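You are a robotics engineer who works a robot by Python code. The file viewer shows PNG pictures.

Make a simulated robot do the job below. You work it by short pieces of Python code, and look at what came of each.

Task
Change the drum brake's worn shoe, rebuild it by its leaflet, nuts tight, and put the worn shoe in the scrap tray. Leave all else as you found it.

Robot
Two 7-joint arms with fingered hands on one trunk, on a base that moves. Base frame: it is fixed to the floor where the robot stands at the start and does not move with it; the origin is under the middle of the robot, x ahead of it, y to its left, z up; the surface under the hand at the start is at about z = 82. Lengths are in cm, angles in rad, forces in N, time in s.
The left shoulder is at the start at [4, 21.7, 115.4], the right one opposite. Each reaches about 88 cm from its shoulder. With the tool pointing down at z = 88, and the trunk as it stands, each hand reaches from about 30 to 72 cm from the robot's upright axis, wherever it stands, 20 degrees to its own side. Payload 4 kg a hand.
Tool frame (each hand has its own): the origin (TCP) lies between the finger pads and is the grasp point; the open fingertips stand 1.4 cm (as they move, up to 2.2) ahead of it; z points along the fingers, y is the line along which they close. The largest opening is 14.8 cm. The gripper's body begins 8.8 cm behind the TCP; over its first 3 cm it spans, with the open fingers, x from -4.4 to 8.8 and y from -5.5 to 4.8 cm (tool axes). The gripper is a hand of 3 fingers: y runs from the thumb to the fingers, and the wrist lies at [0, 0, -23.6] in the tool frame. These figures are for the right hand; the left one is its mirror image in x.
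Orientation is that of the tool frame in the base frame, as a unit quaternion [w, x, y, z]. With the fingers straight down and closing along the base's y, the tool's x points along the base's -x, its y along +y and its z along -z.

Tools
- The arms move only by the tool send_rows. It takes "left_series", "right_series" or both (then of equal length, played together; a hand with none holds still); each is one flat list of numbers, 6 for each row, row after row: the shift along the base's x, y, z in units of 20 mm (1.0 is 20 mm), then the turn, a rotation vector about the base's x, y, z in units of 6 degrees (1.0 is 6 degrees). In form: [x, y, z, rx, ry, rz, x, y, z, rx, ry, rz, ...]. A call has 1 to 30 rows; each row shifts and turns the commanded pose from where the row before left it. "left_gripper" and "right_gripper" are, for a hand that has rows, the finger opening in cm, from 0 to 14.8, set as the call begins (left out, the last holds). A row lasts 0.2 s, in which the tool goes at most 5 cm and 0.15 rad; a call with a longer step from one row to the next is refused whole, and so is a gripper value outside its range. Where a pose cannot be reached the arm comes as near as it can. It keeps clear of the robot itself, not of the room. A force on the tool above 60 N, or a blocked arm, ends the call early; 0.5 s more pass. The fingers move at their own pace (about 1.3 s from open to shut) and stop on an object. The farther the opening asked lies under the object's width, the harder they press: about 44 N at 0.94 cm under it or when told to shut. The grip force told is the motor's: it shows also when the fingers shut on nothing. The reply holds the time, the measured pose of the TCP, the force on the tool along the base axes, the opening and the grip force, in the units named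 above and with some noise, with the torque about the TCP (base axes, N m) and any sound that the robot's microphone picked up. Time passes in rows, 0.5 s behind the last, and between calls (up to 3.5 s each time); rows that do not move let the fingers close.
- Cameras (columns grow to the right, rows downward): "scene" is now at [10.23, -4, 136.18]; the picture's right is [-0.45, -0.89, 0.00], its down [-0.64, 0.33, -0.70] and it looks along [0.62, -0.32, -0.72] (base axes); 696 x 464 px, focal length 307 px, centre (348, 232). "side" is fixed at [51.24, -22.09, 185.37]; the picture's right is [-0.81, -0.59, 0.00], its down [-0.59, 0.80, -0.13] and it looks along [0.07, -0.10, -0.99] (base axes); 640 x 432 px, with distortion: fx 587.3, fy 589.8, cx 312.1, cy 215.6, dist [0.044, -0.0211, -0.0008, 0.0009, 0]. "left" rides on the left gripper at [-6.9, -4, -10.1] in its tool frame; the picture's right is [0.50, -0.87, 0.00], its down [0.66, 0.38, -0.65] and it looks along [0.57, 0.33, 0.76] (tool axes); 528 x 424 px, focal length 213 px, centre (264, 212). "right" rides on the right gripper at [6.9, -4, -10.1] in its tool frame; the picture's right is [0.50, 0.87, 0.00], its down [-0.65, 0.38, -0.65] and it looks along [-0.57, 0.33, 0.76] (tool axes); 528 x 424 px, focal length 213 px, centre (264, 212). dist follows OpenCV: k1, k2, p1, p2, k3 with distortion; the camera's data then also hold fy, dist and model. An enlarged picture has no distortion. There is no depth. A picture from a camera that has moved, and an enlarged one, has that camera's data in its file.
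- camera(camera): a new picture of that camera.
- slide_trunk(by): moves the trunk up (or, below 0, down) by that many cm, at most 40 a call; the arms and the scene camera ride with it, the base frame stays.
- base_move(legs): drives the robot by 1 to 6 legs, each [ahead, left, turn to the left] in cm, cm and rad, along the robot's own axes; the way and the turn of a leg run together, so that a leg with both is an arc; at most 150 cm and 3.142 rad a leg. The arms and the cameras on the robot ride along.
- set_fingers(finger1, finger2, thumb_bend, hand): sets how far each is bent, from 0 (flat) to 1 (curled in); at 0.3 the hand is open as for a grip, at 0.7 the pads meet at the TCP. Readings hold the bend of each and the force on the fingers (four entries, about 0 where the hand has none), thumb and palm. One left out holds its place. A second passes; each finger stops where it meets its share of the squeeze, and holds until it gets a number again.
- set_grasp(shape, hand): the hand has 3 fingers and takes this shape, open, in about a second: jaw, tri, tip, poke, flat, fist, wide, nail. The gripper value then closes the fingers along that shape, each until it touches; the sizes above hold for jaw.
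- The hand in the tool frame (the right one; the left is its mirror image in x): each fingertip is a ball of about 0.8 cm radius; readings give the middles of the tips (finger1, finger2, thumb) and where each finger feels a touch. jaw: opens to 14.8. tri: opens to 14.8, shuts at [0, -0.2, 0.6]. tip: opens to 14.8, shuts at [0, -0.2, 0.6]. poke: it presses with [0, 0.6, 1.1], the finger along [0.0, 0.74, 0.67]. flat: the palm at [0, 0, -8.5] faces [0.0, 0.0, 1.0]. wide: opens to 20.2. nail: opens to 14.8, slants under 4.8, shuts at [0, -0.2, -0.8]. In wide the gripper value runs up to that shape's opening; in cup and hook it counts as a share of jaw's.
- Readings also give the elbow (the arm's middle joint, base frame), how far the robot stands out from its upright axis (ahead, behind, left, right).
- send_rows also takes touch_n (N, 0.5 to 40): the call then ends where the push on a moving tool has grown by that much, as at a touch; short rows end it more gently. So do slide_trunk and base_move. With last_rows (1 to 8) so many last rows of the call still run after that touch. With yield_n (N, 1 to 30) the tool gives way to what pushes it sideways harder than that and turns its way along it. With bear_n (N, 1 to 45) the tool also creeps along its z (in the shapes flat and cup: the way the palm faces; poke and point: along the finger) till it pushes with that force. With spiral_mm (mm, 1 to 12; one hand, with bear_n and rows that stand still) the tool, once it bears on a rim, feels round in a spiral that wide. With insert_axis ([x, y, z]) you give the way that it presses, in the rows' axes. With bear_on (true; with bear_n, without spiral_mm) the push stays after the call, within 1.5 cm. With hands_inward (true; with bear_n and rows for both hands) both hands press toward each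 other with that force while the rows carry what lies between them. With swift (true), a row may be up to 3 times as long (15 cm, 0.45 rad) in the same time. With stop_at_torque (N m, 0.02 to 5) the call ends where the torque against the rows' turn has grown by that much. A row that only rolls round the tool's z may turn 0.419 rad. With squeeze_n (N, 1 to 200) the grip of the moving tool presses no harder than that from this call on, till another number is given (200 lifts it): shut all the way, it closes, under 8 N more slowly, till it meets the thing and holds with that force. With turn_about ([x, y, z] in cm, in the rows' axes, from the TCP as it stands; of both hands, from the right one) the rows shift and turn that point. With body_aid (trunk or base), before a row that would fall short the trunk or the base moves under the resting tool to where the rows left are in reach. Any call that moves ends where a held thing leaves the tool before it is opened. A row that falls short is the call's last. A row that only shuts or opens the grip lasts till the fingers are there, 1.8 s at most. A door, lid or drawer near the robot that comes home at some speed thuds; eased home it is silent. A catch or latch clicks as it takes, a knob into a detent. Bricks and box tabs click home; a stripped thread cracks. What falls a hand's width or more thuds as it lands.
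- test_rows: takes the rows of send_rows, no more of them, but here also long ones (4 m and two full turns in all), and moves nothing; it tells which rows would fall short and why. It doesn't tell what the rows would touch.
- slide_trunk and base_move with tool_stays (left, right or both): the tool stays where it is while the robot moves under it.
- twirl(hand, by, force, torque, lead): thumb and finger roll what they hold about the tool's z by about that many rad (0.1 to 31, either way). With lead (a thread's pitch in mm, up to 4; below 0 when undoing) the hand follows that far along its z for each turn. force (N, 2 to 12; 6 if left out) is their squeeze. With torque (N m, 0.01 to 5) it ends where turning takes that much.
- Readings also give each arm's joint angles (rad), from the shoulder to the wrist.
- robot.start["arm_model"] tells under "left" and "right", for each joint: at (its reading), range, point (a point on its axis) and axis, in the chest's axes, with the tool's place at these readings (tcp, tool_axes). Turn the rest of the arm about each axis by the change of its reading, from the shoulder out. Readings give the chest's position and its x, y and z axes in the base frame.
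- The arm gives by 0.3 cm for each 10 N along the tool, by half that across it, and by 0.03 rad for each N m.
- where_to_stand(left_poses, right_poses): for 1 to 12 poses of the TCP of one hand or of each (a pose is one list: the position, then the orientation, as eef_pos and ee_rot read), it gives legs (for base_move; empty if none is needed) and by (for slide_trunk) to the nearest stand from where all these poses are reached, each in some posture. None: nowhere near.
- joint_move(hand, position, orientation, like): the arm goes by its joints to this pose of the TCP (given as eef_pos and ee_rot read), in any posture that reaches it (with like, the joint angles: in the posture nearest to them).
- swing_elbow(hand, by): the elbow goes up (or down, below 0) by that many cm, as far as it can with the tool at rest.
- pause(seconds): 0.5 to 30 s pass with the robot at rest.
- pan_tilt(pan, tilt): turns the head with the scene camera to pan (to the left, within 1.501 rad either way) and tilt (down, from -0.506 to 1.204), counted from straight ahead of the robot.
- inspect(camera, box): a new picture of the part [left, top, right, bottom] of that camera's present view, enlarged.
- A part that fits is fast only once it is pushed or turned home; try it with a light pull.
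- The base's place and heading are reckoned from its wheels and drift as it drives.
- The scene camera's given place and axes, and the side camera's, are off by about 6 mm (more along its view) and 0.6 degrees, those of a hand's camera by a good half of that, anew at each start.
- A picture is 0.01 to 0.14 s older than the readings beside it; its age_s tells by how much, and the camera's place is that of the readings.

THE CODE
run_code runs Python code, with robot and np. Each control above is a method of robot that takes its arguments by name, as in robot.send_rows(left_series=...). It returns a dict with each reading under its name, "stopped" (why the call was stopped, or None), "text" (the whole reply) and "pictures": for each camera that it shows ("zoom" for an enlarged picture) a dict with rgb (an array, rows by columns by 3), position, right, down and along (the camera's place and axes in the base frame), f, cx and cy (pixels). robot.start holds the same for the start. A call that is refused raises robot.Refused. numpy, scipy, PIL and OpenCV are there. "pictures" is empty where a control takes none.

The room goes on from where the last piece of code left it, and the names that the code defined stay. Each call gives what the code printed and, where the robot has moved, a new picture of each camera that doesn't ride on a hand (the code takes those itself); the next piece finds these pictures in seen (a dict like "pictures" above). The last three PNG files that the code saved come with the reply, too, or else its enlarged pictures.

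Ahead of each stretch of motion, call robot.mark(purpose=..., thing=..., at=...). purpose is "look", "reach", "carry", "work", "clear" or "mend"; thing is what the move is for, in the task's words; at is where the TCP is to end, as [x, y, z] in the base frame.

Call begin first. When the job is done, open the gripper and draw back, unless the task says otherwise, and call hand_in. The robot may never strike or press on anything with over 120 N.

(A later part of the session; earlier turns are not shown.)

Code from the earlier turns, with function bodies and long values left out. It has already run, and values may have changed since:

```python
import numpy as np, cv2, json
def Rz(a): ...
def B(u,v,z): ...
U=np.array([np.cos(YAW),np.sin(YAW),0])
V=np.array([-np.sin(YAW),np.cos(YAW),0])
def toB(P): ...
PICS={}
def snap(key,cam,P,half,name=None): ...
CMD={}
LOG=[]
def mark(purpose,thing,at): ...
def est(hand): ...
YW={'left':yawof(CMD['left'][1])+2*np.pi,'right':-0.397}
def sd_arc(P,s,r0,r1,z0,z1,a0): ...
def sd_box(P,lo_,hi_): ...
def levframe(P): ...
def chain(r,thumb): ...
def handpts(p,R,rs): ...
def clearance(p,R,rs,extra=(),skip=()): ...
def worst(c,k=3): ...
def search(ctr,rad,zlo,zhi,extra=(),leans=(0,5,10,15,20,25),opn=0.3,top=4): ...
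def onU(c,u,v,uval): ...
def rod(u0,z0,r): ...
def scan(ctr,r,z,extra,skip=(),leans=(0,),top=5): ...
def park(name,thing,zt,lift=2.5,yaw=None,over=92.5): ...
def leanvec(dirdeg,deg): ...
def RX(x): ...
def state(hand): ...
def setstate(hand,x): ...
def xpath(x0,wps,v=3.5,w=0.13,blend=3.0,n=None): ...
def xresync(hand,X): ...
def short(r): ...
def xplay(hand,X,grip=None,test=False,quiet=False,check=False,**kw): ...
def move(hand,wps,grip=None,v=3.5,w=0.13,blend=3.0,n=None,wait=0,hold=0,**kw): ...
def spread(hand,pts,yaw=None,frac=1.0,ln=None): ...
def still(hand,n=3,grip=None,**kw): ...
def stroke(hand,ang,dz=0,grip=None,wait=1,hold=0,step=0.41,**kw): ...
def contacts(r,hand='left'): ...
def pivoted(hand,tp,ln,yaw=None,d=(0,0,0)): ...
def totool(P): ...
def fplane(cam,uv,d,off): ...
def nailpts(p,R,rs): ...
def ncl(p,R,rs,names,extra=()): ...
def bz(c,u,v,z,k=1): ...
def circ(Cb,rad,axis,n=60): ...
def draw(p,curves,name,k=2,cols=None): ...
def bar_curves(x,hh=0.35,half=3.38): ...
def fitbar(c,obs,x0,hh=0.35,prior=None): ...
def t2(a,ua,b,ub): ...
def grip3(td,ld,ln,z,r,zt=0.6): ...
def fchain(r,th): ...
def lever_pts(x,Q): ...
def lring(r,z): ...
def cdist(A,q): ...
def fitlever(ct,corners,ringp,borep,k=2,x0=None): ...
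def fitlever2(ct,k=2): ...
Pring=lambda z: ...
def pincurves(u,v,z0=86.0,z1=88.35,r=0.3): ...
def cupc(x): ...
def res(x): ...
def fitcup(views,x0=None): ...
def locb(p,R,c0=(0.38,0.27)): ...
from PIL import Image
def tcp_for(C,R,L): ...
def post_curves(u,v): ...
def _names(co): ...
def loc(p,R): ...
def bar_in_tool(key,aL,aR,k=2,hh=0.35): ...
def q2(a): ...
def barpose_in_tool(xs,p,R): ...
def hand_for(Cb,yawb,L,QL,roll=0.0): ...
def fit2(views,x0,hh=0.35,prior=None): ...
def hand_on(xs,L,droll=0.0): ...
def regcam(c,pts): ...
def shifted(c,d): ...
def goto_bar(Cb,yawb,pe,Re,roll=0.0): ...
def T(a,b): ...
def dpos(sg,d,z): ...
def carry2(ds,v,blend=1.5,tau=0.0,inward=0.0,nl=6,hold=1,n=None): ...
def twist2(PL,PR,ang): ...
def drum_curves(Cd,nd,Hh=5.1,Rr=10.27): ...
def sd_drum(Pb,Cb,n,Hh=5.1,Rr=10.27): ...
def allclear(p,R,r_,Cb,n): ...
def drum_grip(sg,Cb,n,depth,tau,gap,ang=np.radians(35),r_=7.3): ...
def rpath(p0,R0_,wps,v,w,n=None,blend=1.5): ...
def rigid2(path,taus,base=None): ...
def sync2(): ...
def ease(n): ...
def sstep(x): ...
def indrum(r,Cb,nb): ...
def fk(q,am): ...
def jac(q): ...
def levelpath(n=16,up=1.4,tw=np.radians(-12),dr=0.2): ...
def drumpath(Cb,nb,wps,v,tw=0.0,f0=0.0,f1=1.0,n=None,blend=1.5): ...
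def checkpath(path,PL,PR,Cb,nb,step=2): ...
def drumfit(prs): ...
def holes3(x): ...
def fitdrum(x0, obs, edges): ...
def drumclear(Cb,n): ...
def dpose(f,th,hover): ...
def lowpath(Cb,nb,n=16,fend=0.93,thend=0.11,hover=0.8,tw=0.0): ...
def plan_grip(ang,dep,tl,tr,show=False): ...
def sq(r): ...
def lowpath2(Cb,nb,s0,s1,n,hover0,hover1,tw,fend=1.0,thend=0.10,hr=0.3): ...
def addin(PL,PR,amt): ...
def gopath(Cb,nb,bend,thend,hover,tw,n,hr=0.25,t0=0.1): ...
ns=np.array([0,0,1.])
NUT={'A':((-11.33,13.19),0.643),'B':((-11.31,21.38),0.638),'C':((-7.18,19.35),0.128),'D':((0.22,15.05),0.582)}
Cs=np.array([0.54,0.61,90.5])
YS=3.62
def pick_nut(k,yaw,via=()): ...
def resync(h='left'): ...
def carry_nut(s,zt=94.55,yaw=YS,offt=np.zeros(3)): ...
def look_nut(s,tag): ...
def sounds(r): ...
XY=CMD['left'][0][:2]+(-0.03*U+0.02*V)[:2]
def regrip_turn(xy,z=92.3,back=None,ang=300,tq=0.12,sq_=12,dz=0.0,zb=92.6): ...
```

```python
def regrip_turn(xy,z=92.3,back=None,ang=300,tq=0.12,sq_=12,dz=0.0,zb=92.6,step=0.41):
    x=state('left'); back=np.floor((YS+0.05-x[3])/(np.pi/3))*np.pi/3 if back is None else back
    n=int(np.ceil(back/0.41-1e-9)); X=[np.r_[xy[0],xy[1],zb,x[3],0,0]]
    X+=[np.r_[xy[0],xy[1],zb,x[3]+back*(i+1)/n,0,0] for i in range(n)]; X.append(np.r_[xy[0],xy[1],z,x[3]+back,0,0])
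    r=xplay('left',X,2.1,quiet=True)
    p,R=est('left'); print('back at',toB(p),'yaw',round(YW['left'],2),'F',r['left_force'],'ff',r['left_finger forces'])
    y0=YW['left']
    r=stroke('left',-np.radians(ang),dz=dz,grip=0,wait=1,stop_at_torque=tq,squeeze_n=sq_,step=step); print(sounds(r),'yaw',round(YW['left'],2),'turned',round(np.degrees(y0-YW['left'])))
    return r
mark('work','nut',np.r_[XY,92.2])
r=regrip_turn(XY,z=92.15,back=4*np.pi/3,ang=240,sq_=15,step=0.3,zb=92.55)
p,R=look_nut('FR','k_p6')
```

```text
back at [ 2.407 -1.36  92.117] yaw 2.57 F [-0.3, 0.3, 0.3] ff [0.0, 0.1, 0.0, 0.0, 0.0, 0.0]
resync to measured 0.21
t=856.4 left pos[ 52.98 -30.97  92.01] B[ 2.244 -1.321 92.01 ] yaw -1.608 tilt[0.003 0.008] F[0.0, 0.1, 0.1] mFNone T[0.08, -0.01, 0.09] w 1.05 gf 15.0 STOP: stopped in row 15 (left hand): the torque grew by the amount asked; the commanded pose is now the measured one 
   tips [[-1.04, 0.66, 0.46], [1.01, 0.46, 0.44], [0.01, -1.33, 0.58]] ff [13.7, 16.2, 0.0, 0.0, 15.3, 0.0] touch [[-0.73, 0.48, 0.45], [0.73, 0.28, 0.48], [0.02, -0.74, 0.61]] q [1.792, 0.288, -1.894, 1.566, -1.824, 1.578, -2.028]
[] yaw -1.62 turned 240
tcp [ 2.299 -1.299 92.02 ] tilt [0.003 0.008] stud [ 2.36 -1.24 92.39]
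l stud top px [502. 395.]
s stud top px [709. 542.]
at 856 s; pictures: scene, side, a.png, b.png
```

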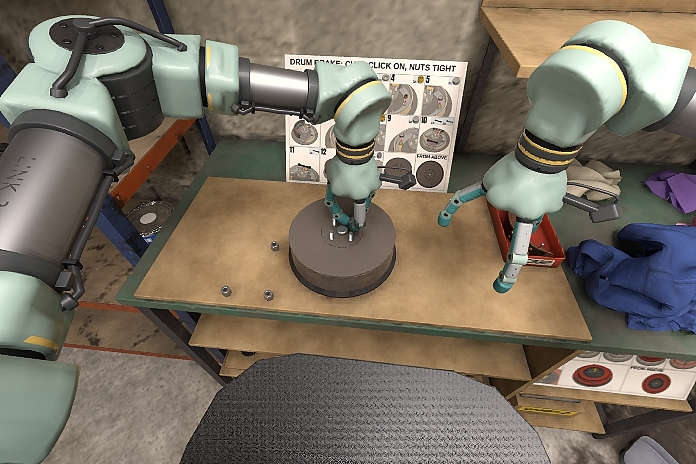

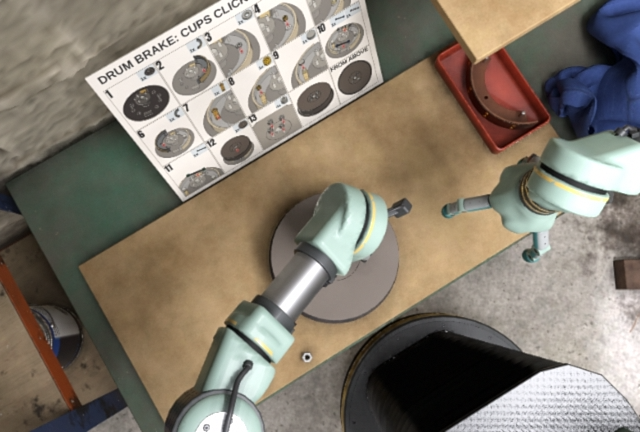

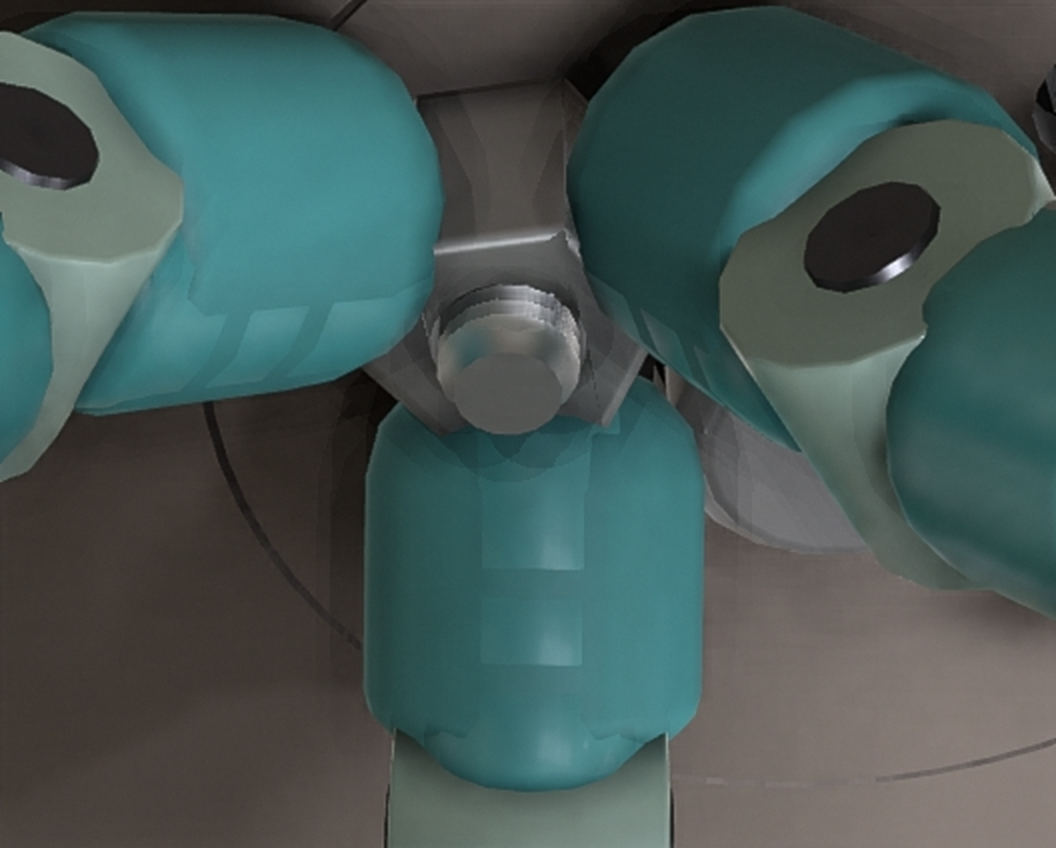

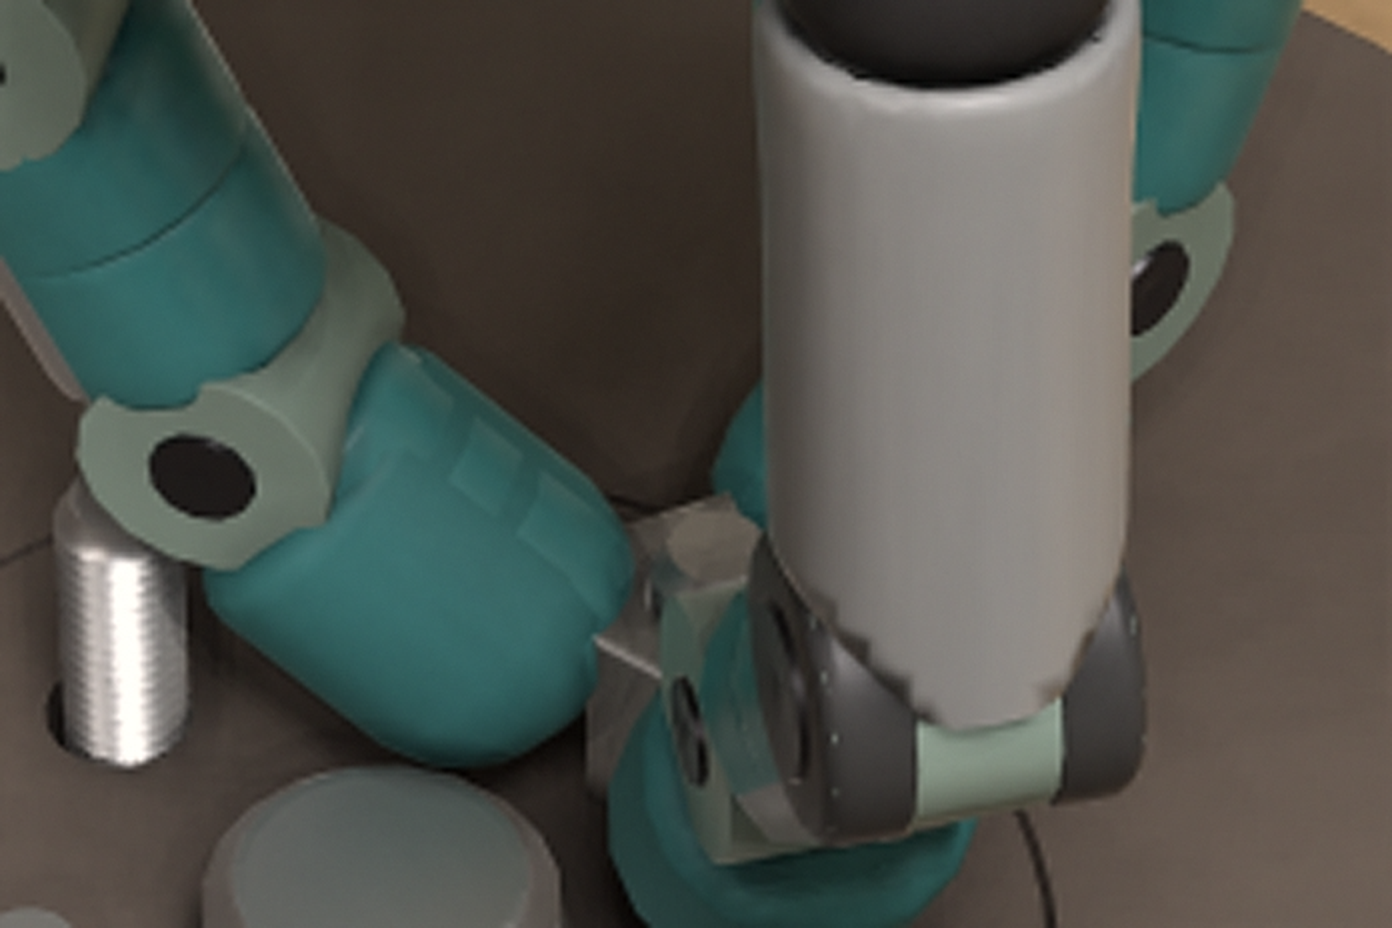

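```python
r=stroke('left',-0.3,grip=0,wait=1,hold=2,step=0.06,stop_at_torque=0.15,squeeze_n=22); print(sounds(r),r.get('left_mean force'),r['left_wrist_torque'])
p,R=look_nut('FR','k_p7')
print([k for k in PICS.keys()][:40])
```

```text
resync to measured 0.09
t=859.7 left pos[ 52.97 -30.96  91.97] B[ 2.231 -1.315 91.97 ] yaw -1.889 tilt[0.005 0.006] F[-1.4, 0.3, 0.4] mF[-0.88, -0.17, 0.17] T[0.0, 0.03, 0.26] w 1.08 gf 22.0 STOP: stopped in row 8 (left hand): the torque grew by the amount asked; the commanded pose is now the measured one 
   tips [[-0.99, 0.65, 0.52], [1.01, 0.46, 0.44], [-0.02, -1.15, 0.55]] ff [22.6, 21.6, 0.1, 0.0, 23.7, 0.0] touch [[-0.63, 0.38, 0.48], [0.73, 0.44, 0.52], [0.12, -0.72, 0.62]] q [1.803, 0.284, -1.913, 1.567, -1.805, 1.557, -2.306]
[] [-0.88, -0.17, 0.17] [0.0, 0.03, 0.26]
tcp [ 2.316 -1.283 91.965] tilt [0.004 0.005] stud [ 2.36 -1.24 92.39]
l stud top px [507. 400.]
s stud top px [707. 541.]
['l1', 's1', 'd1', 's0', 'd0', 'r0', 's2', 'l2', 's3', 'l3', 'l4', 's4', 'l0', 's5', 'l5', 'l6', 'l7', 's7', 'l8', 's8', 'l9', 'l10', 's10', 'l11', 'l12', 's12', 's13', 'l13', 'S1', 'D0', 'sh_s', 'Dn', 'sh_d', 't', 'l14', 'l15', 'l16', 'l17', 'l18', 'l19']
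at 860 s; pictures: scene, side, a.png, b.png
```

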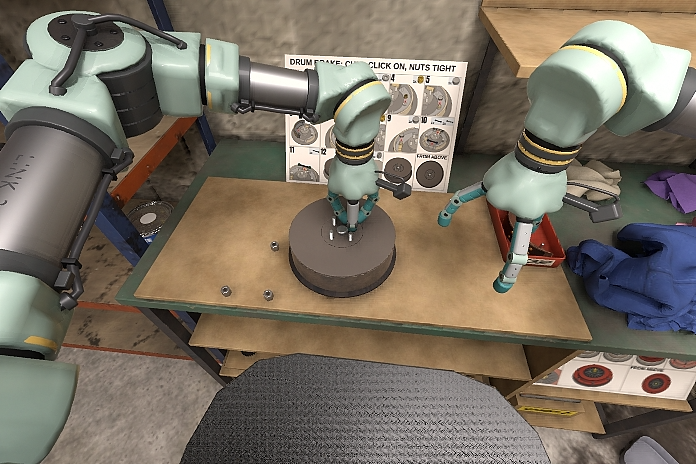

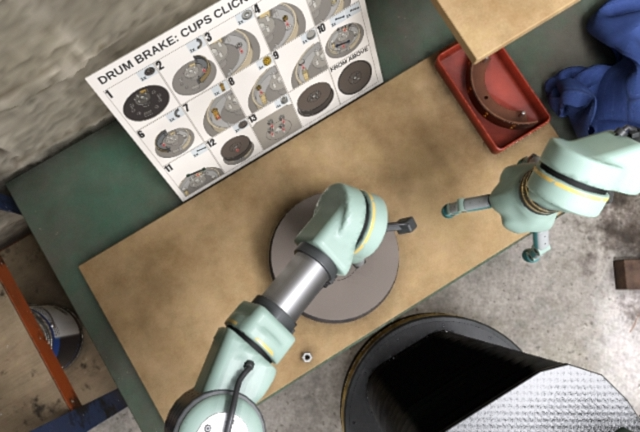

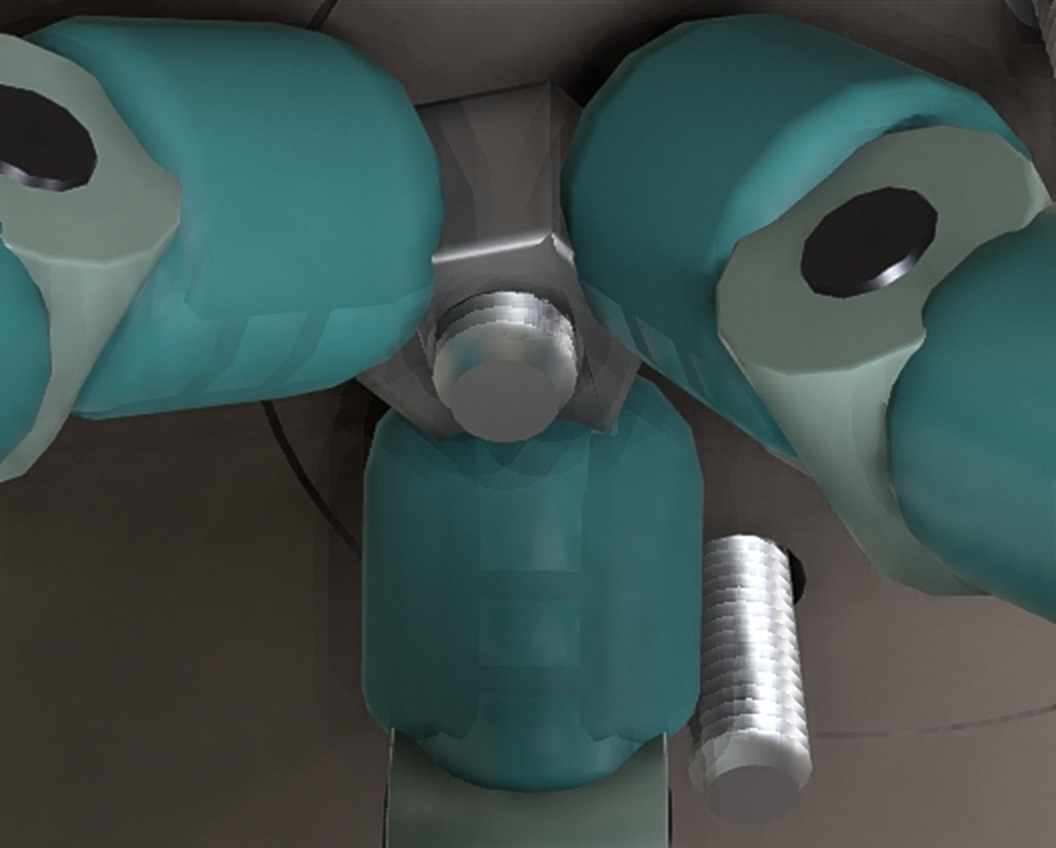

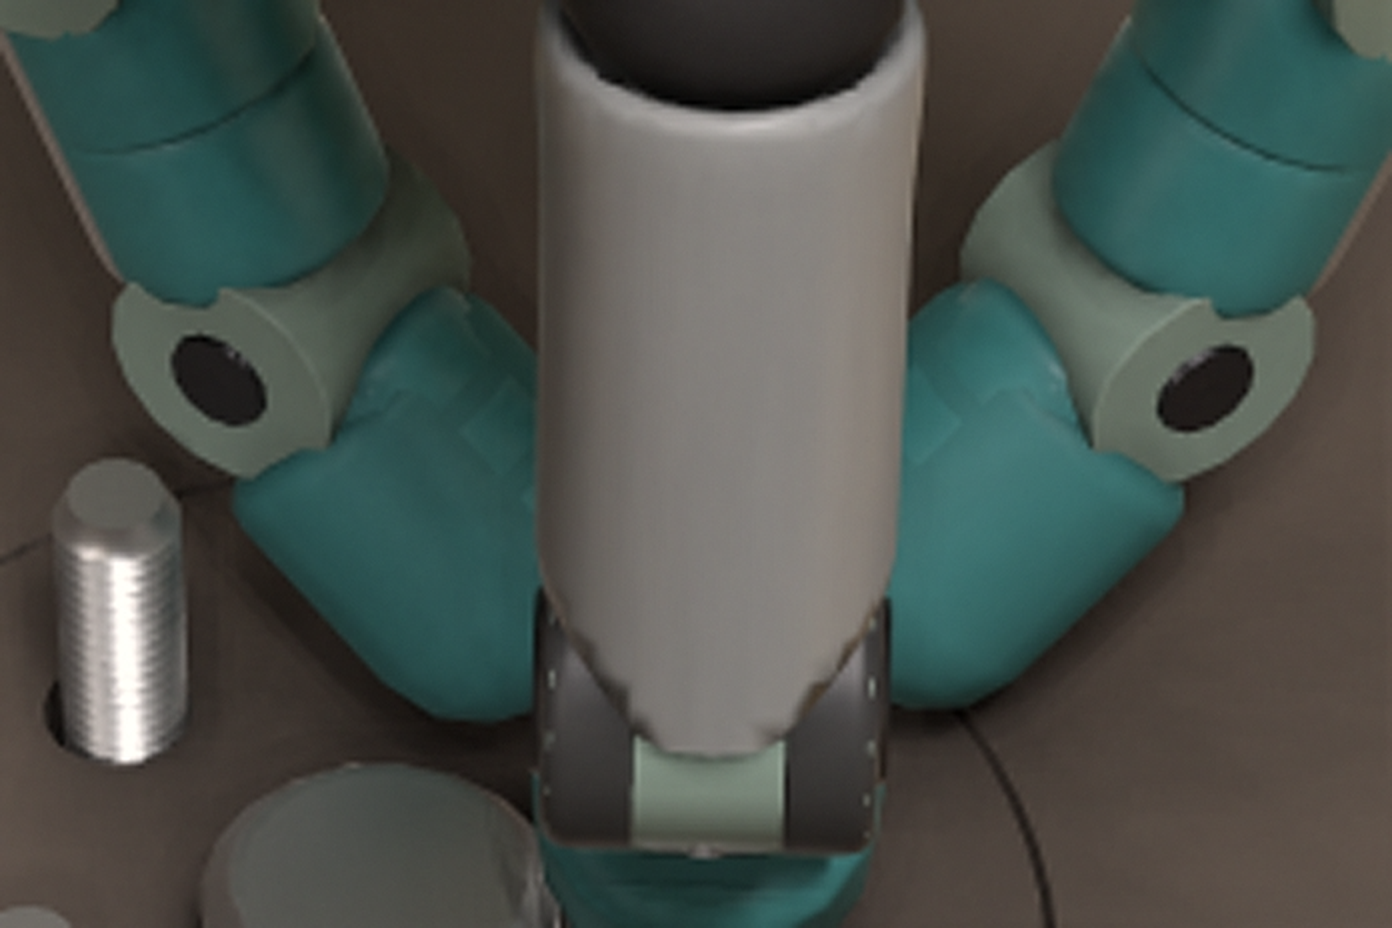

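```python
ks=['s1','l2','l3','l4','s3','l5']
ims=[Image.fromarray(PICS[k]['rgb']).resize((528,380 if PICS[k]['cam']!='left' else 424)) for k in ks]
M=Image.new('RGB',(528*3,424*2))
for i,im in enumerate(ims): M.paste(im,((i%3)*528,(i//3)*424))
M.save('a.png')
for i in (5,6,7,8,22,23): print(i,[l for l in LOG[i]['text'].split('\n') if not l.startswith(('left_','right_','chest','head','robot','stands','trunk','left j','right j'))])
```

```text
5 ['time_s: 14.1']
6 ['time_s: 15.5']
7 ['time_s: 17.4']
8 ['time_s: 19.7']
22 ['time_s: 64.1']
23 ['time_s: 65.0']
at 860 s; pictures: a.png
```

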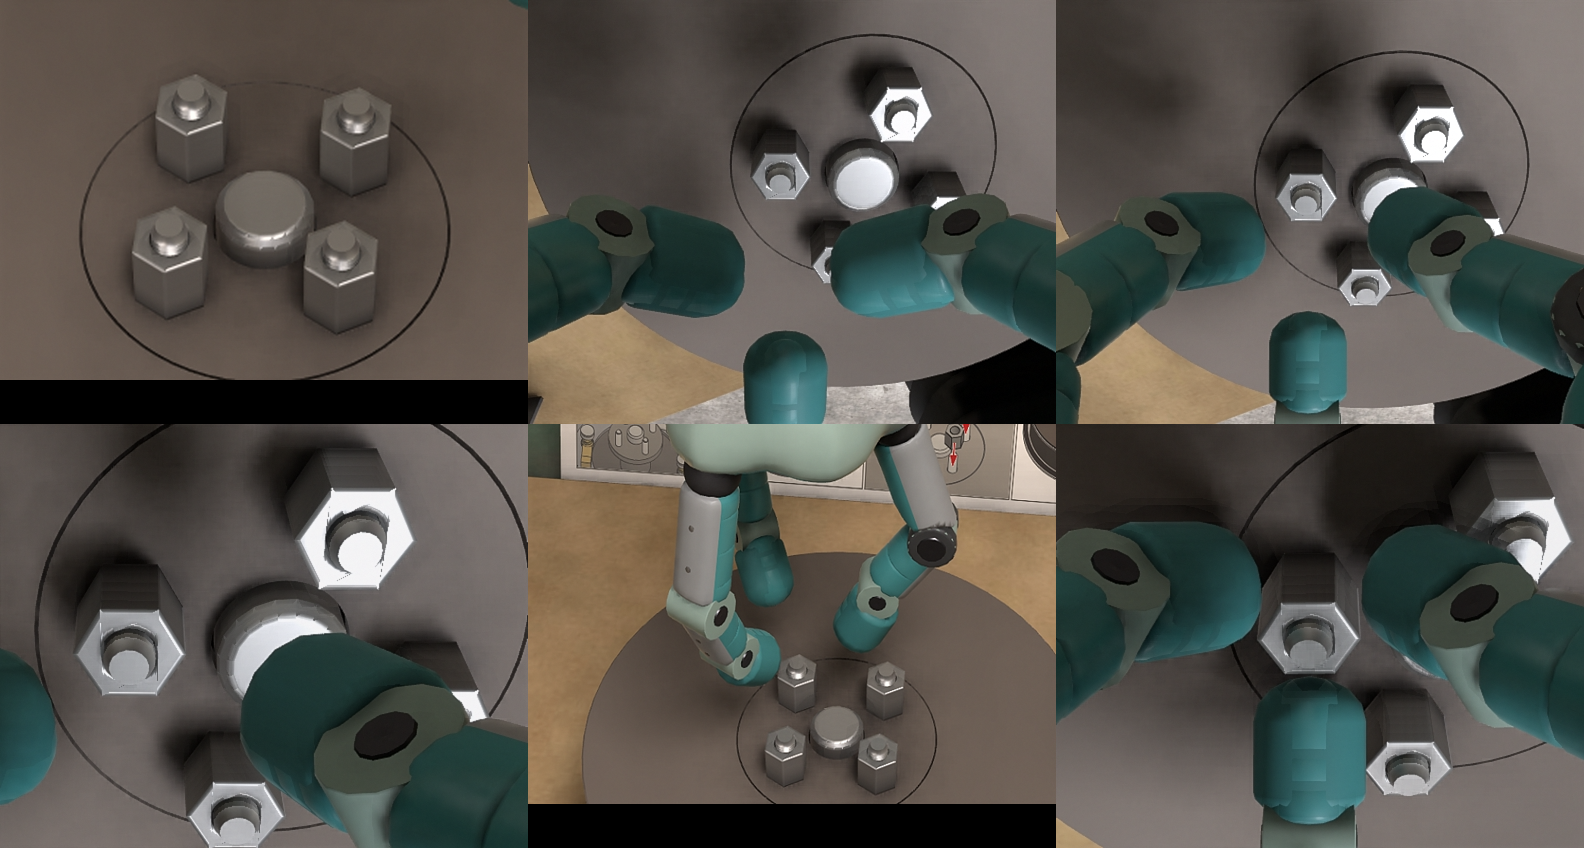

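```python
r=stroke('left',-0.17,grip=0,wait=1,hold=2,step=0.06,stop_at_torque=0.25,squeeze_n=38); print(sounds(r),r.get('left_mean force'),r['left_wrist_torque'])
p,R=look_nut('FR','k_p8')
```

```text
t=862.6 left pos[ 53.01 -31.01  91.93] B[ 2.287 -1.346 91.93 ] yaw -2.052 tilt[0.002 0.004] F[-1.3, -1.5, 1.1] mF[-1.34, -0.58, 0.49] T[-0.04, 0.05, 0.37] w 1.17 gf 37.7  
   tips [[-0.99, 0.65, 0.52], [1.09, 0.55, 0.42], [-0.02, -1.12, 0.5]] ff [38.5, 34.5, 0.0, 0.0, 38.5, 0.1] touch [[-0.62, 0.41, 0.49], [0.56, 0.47, 0.38], [0.08, -0.73, 0.47]] q [1.808, 0.284, -1.923, 1.567, -1.792, 1.546, -2.468]
[] [-1.34, -0.58, 0.49] [-0.04, 0.05, 0.37]
tcp [ 2.348 -1.259 91.945] tilt [0.002 0.004] stud [ 2.36 -1.24 92.39]
l stud top px [511. 408.]
s stud top px [702. 541.]
at 863 s; pictures: scene, side, a.png, b.png
```

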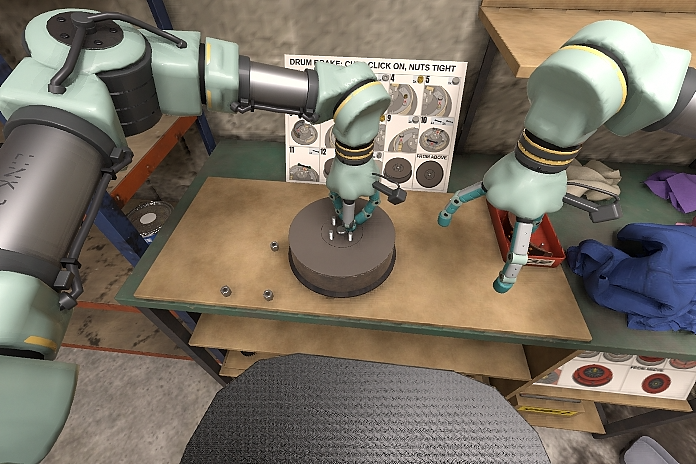

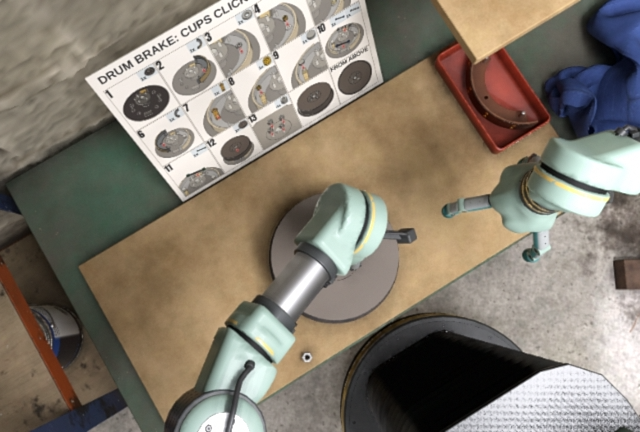

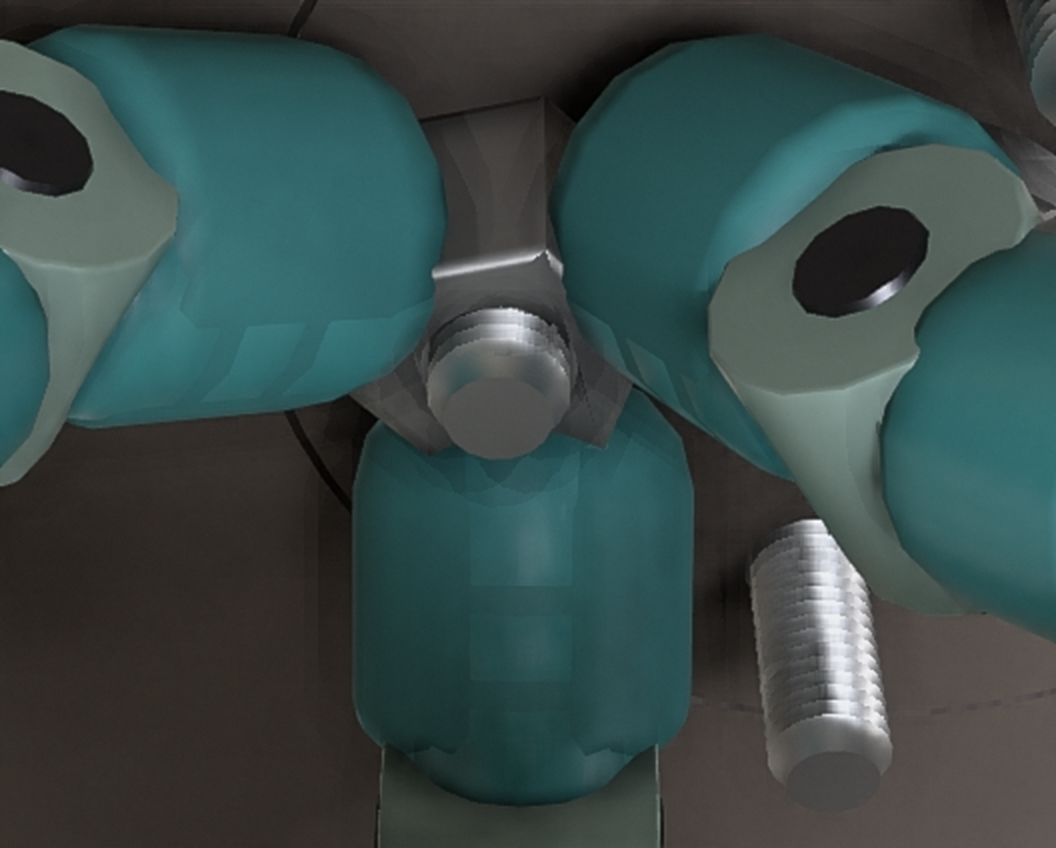

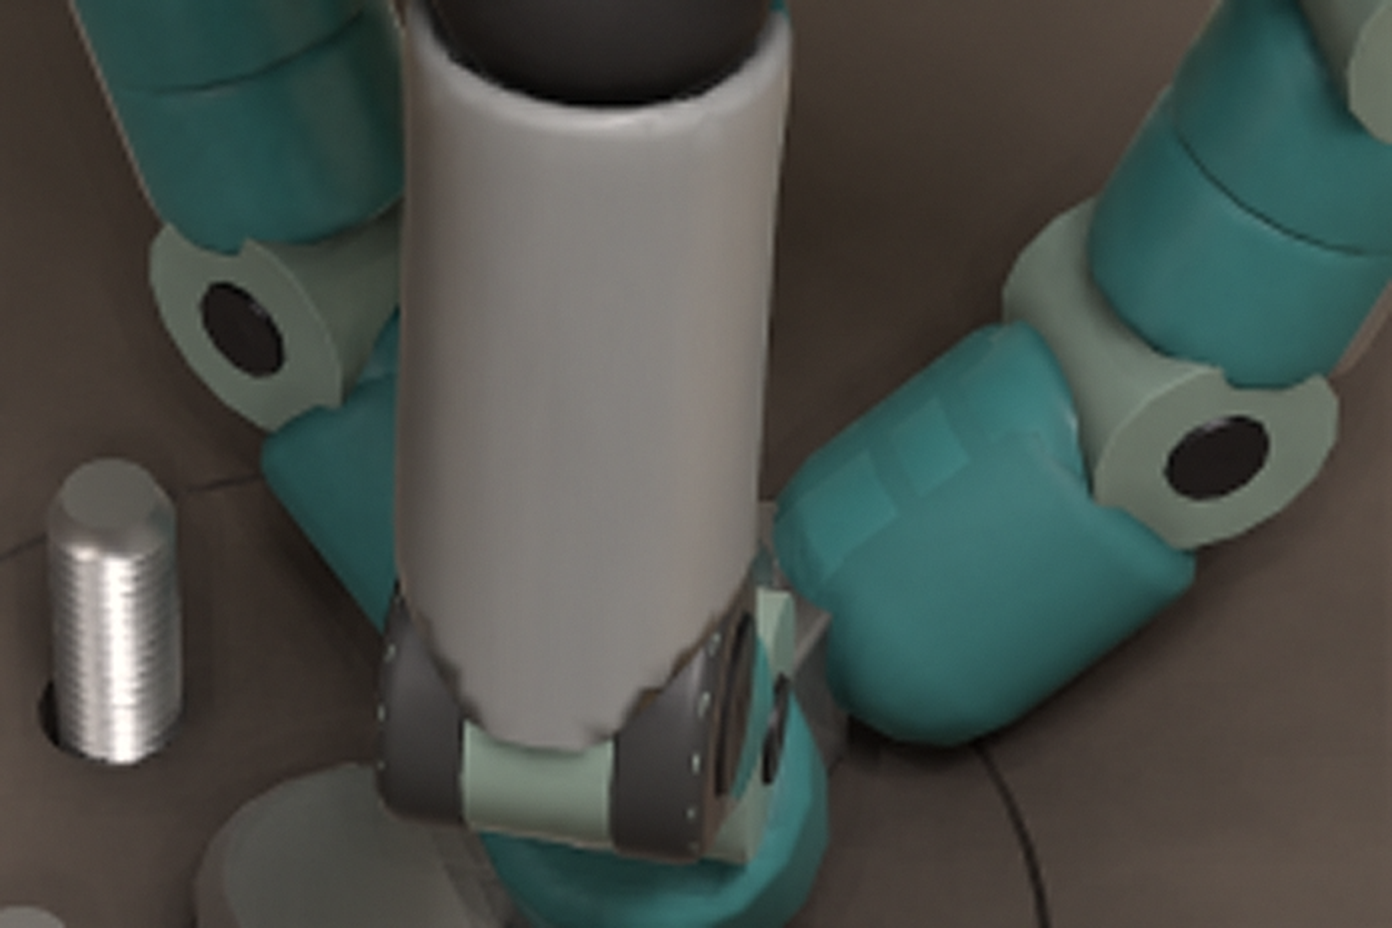

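```python
r=stroke('left',-0.27,grip=0,wait=0,hold=2,step=0.07,stop_at_torque=0.25,squeeze_n=44); print(sounds(r),r.get('left_mean force'),r['left_wrist_torque'])
p,R=look_nut('FR','k_p9')
```

```text
t=865.3 left pos[ 52.9  -30.95  91.84] B[ 2.163 -1.332 91.84 ] yaw -2.314 tilt[0.004 0.006] F[-3.3, -2.9, 0.4] mF[-2.64, -2.57, 0.43] T[0.0, -0.01, 0.6] w 1.22 gf 43.9  
   tips [[-0.89, 0.91, 0.41], [1.25, 0.43, 0.5], [-0.02, -1.12, 0.5]] ff [44.1, 48.9, 0.0, 0.0, 63.5, 0.0] touch [[-0.57, 0.55, 0.43], [0.81, 0.33, 0.46], [0.21, -0.82, 0.52]] q [1.819, 0.279, -1.937, 1.571, -1.777, 1.529, -2.721]
[] [-2.64, -2.57, 0.43] [0.0, -0.01, 0.6]
tcp [ 2.264 -1.301 91.891] tilt [0.003 0.006] stud [ 2.36 -1.24 92.39]
l stud top px [508. 405.]
s stud top px [701. 540.]
at 865 s; pictures: scene, side, a.png, b.png
```

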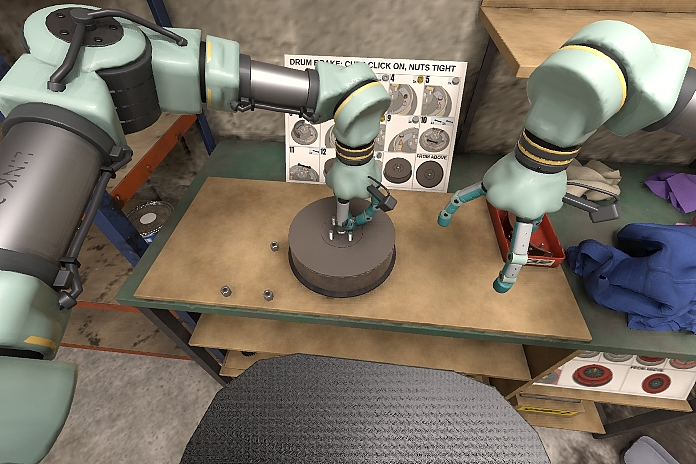

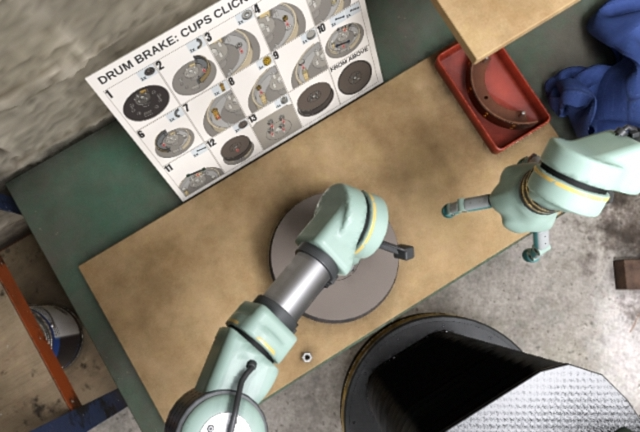

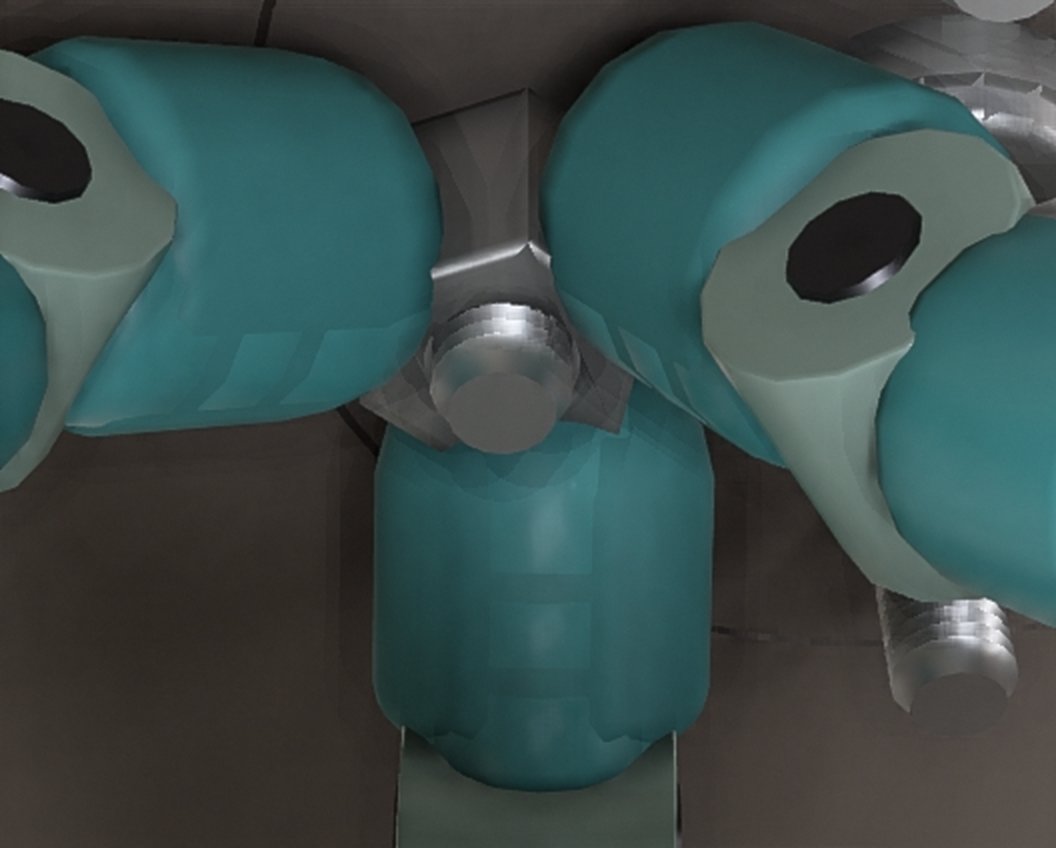

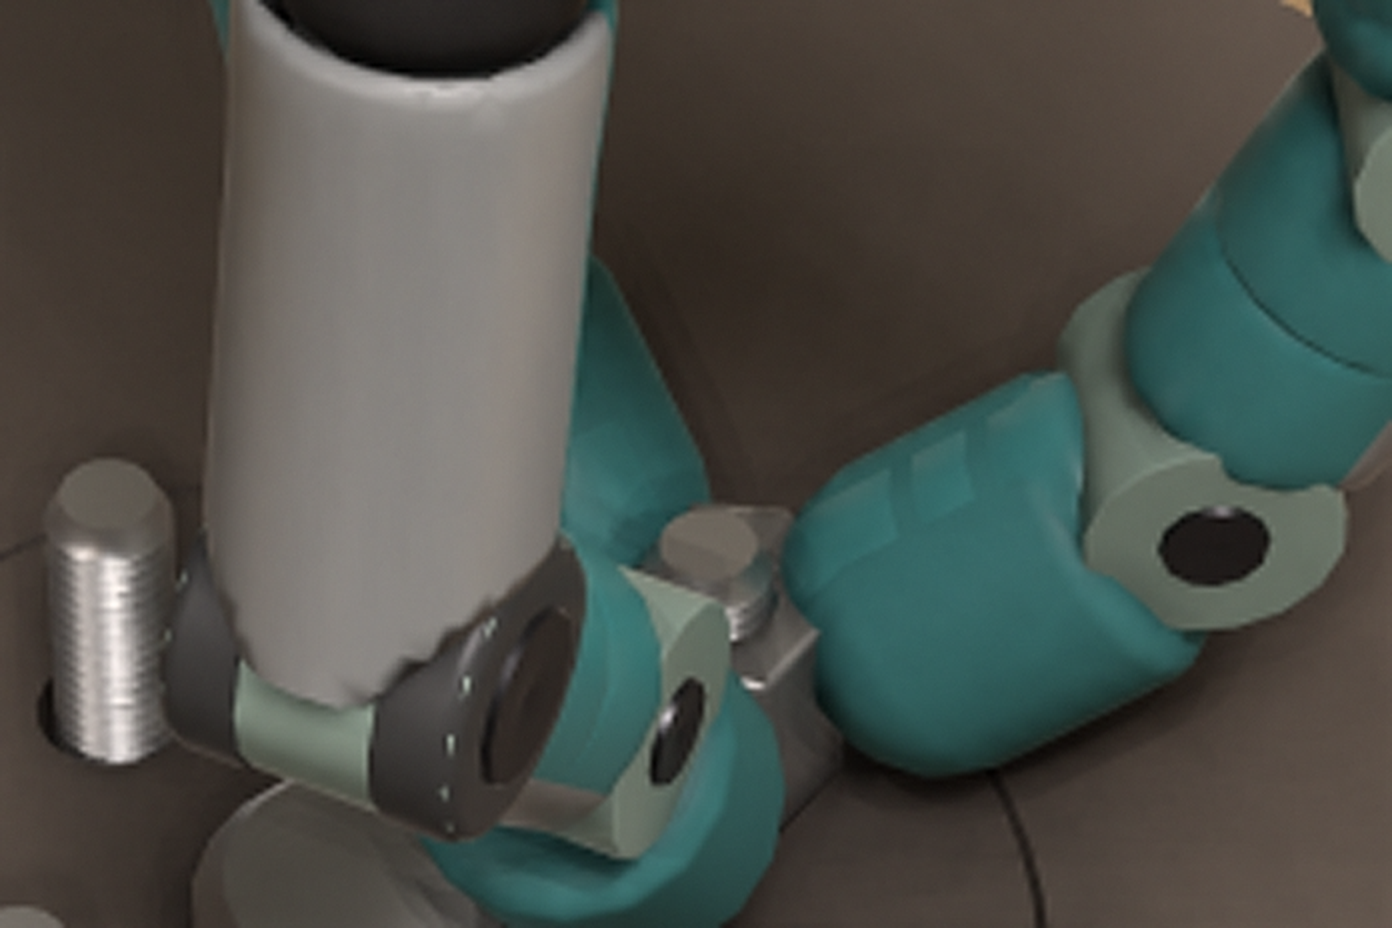

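```python
def sdcyl(P_,c,r_,top):
    q=np.c_[np.hypot(P_[:,0]-c[0],P_[:,1]-c[1])-r_,P_[:,2]-top]; return np.linalg.norm(np.maximum(q,0),axis=1)+np.minimum(q.max(1),0)
print(np.round(chain(1.35,0)[:10],2))
for z in (92.0,92.2,92.4,92.6):
    o=[]
    for r_ in (1.33,1.7,1.85):
        c=chain(r_,0); P_=np.c_[c[:,0],0*c[:,0],z-c[:,1]]
        o.append((r_,round(sdcyl(P_,(3.67,0),0.84,91.8).min()-0.8,2),round(sdcyl(P_,(3.67,0),0.33,92.25).min()-0.8,2),round(min(sdcyl(P_,(2.59,0),1.1,90.85).min(),sdcyl(P_,(2.59,0),0.9,91.08).min())-0.8,2)))
    print(z,'(r, nut, stud, hub)',o)
```

```text
[[ 1.35  0.6 ]
 [ 1.58  0.35]
 [ 1.82  0.09]
 [ 2.05 -0.16]
 [ 2.28 -0.42]
 [ 2.51 -0.67]
 [ 2.75 -0.93]
 [ 2.98 -1.18]
 [ 3.18 -1.62]
 [ 3.37 -2.06]]
92.0 (r, nut, stud, hub) [(1.33, np.float64(0.04), np.float64(0.11), np.float64(-0.32)), (1.7, np.float64(-0.24), np.float64(-0.16), np.float64(-0.48)), (1.85, np.float64(-0.34), np.float64(-0.26), np.float64(-0.48))]
92.2 (r, nut, stud, hub) [(1.33, np.float64(0.18), np.float64(0.25), np.float64(-0.17)), (1.7, np.float64(-0.09), np.float64(-0.02), np.float64(-0.28)), (1.85, np.float64(-0.2), np.float64(-0.12), np.float64(-0.28))]
92.4 (r, nut, stud, hub) [(1.33, np.float64(0.31), np.float64(0.38), np.float64(0.0)), (1.7, np.float64(0.04), np.float64(0.11), np.float64(-0.08)), (1.85, np.float64(-0.07), np.float64(0.0), np.float64(-0.08))]
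92.6 (r, nut, stud, hub) [(1.33, np.float64(0.45), np.float64(0.52), np.float64(0.19)), (1.7, np.float64(0.17), np.float64(0.24), np.float64(0.12)), (1.85, np.float64(0.08), np.float64(0.15), np.float64(0.12))]
at 865 s; pictures: none, as the robot has not moved
```

```python
def next_nut(k,yaw,extra=(0,0,0)):
    p,R=resync(); (u,v),_=NUT[k]; t=B(u,v,84.93); y0=YW['left']
    mark('clear','nut',p+[0,0,2.5])
    r=move('left',[(p+[0,0,2.2],y0,(0,0))],grip=2.0,v=0.9,wait=1,quiet=True); print('lifted',r['left_force'],r['stopped'])
    mark('reach','nut',t)
    pts=[np.r_[p[:2],95.3]+0.15*(np.r_[t[:2]-p[:2],0]),np.r_[t[:2],95.3]+np.array(extra),t+[0,0,6.3]]
    L=np.cumsum([np.linalg.norm(b-a) for a,b in zip([CMD['left'][0]]+pts[:-1],pts)]); L/=L[-1]
    wps=[(q,y0+(yaw-y0)*f) for q,f in zip(pts,L)]+[(t+[0,0,1.5],yaw)]
    x0=state('left'); X=xpath(x0,wps,v=[3,3,3,1.5],w=0.143,blend=2.0)
    print(len(X),'rows; drum clearance',min(min(allclear(x[:3],RX(x),2.1,Cs,ns)['drum']) for x in X))
    r=xplay('left',X,2.6,check=True,quiet=True)
    p,R=resync(); print('above',toB(p),'tilt',R[:2,2].round(3),'w',r['left_grip_width'])
    r=move('left',[(t,yaw,(0,0))],v=0.45,touch_n=3)
    if r['stopped']: return r
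    return still('left',1,grip=0,squeeze_n=10)
r=next_nut('D',0.582)
contacts(r)
p,R=est('left'); snap('k_d1','left',p-[0,0,0.5],60,'a.png'); snap('k_d2','scene',B(0.5,0.6,91.5),32,'b.png')
```

```text
lifted [-0.8, -0.5, -0.6] None
26 rows; drum clearance 1.15
above [ 0.332 15.177 86.323] tilt [-0.007  0.003] w 2.55
t=875.4 left pos[ 57.26 -15.07  85.12] B[ 0.207 15.019 85.12 ] yaw 0.582 tilt[ 0.007 -0.002] F[0.0, 0.1, 0.2] mFNone T[0.0, -0.02, 0.02] w 2.55 gf 0.1  
   tips [[-1.77, 1.0, 0.62], [1.76, 1.15, 0.56], [-0.03, -2.09, 0.6]] ff [0.0, 0.0, 0.1, 0.0, 0.0, 0.1] touch None q [1.613, 0.717, -1.836, 1.792, -2.072, 1.585, 0.014]
t=876.6 left pos[ 57.19 -15.09  85.1 ] B[ 0.15  14.974 85.1  ] yaw 0.582 tilt[ 0.005 -0.003] F[0.3, 0.5, 0.4] mF[-0.04, -0.06, 0.32] T[0.0, 0.01, -0.02] w 1.02 gf 9.7  
   tips [[-1.22, 0.63, 0.51], [1.15, 0.63, 0.58], [0.02, -1.1, 0.62]] ff [8.3, 8.2, 0.0, 0.1, 8.3, 0.0] touch [[-0.82, 0.49, 0.52], [0.74, 0.46, 0.63], [-0.01, -0.6, 0.69]] q [1.611, 0.717, -1.836, 1.792, -2.073, 1.585, 0.016]
t 876.6 tcp [ 0.15  14.974 85.1  ] mF [-0.04, -0.06, 0.32] ff [8.3, 8.2, 0.0, 0.1, 8.3, 0.0] bend [0.67, 0.67, 0.68] w 1.02 
   tip [ 0.324 16.336 84.59 ] touch [ 0.213 15.927 84.58 ] dir [-0.111 -0.409 -0.01 ] below 1
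   tip [-1.017 14.382 84.514] touch [-0.645 14.624 84.466] dir [ 0.372  0.242 -0.048] below 6
   tip [ 1.049 14.334 84.485] touch [ 0.654 14.642 84.413] dir [-0.395  0.308 -0.072] below 8
at 877 s; pictures: scene, side, a.png, b.png
```

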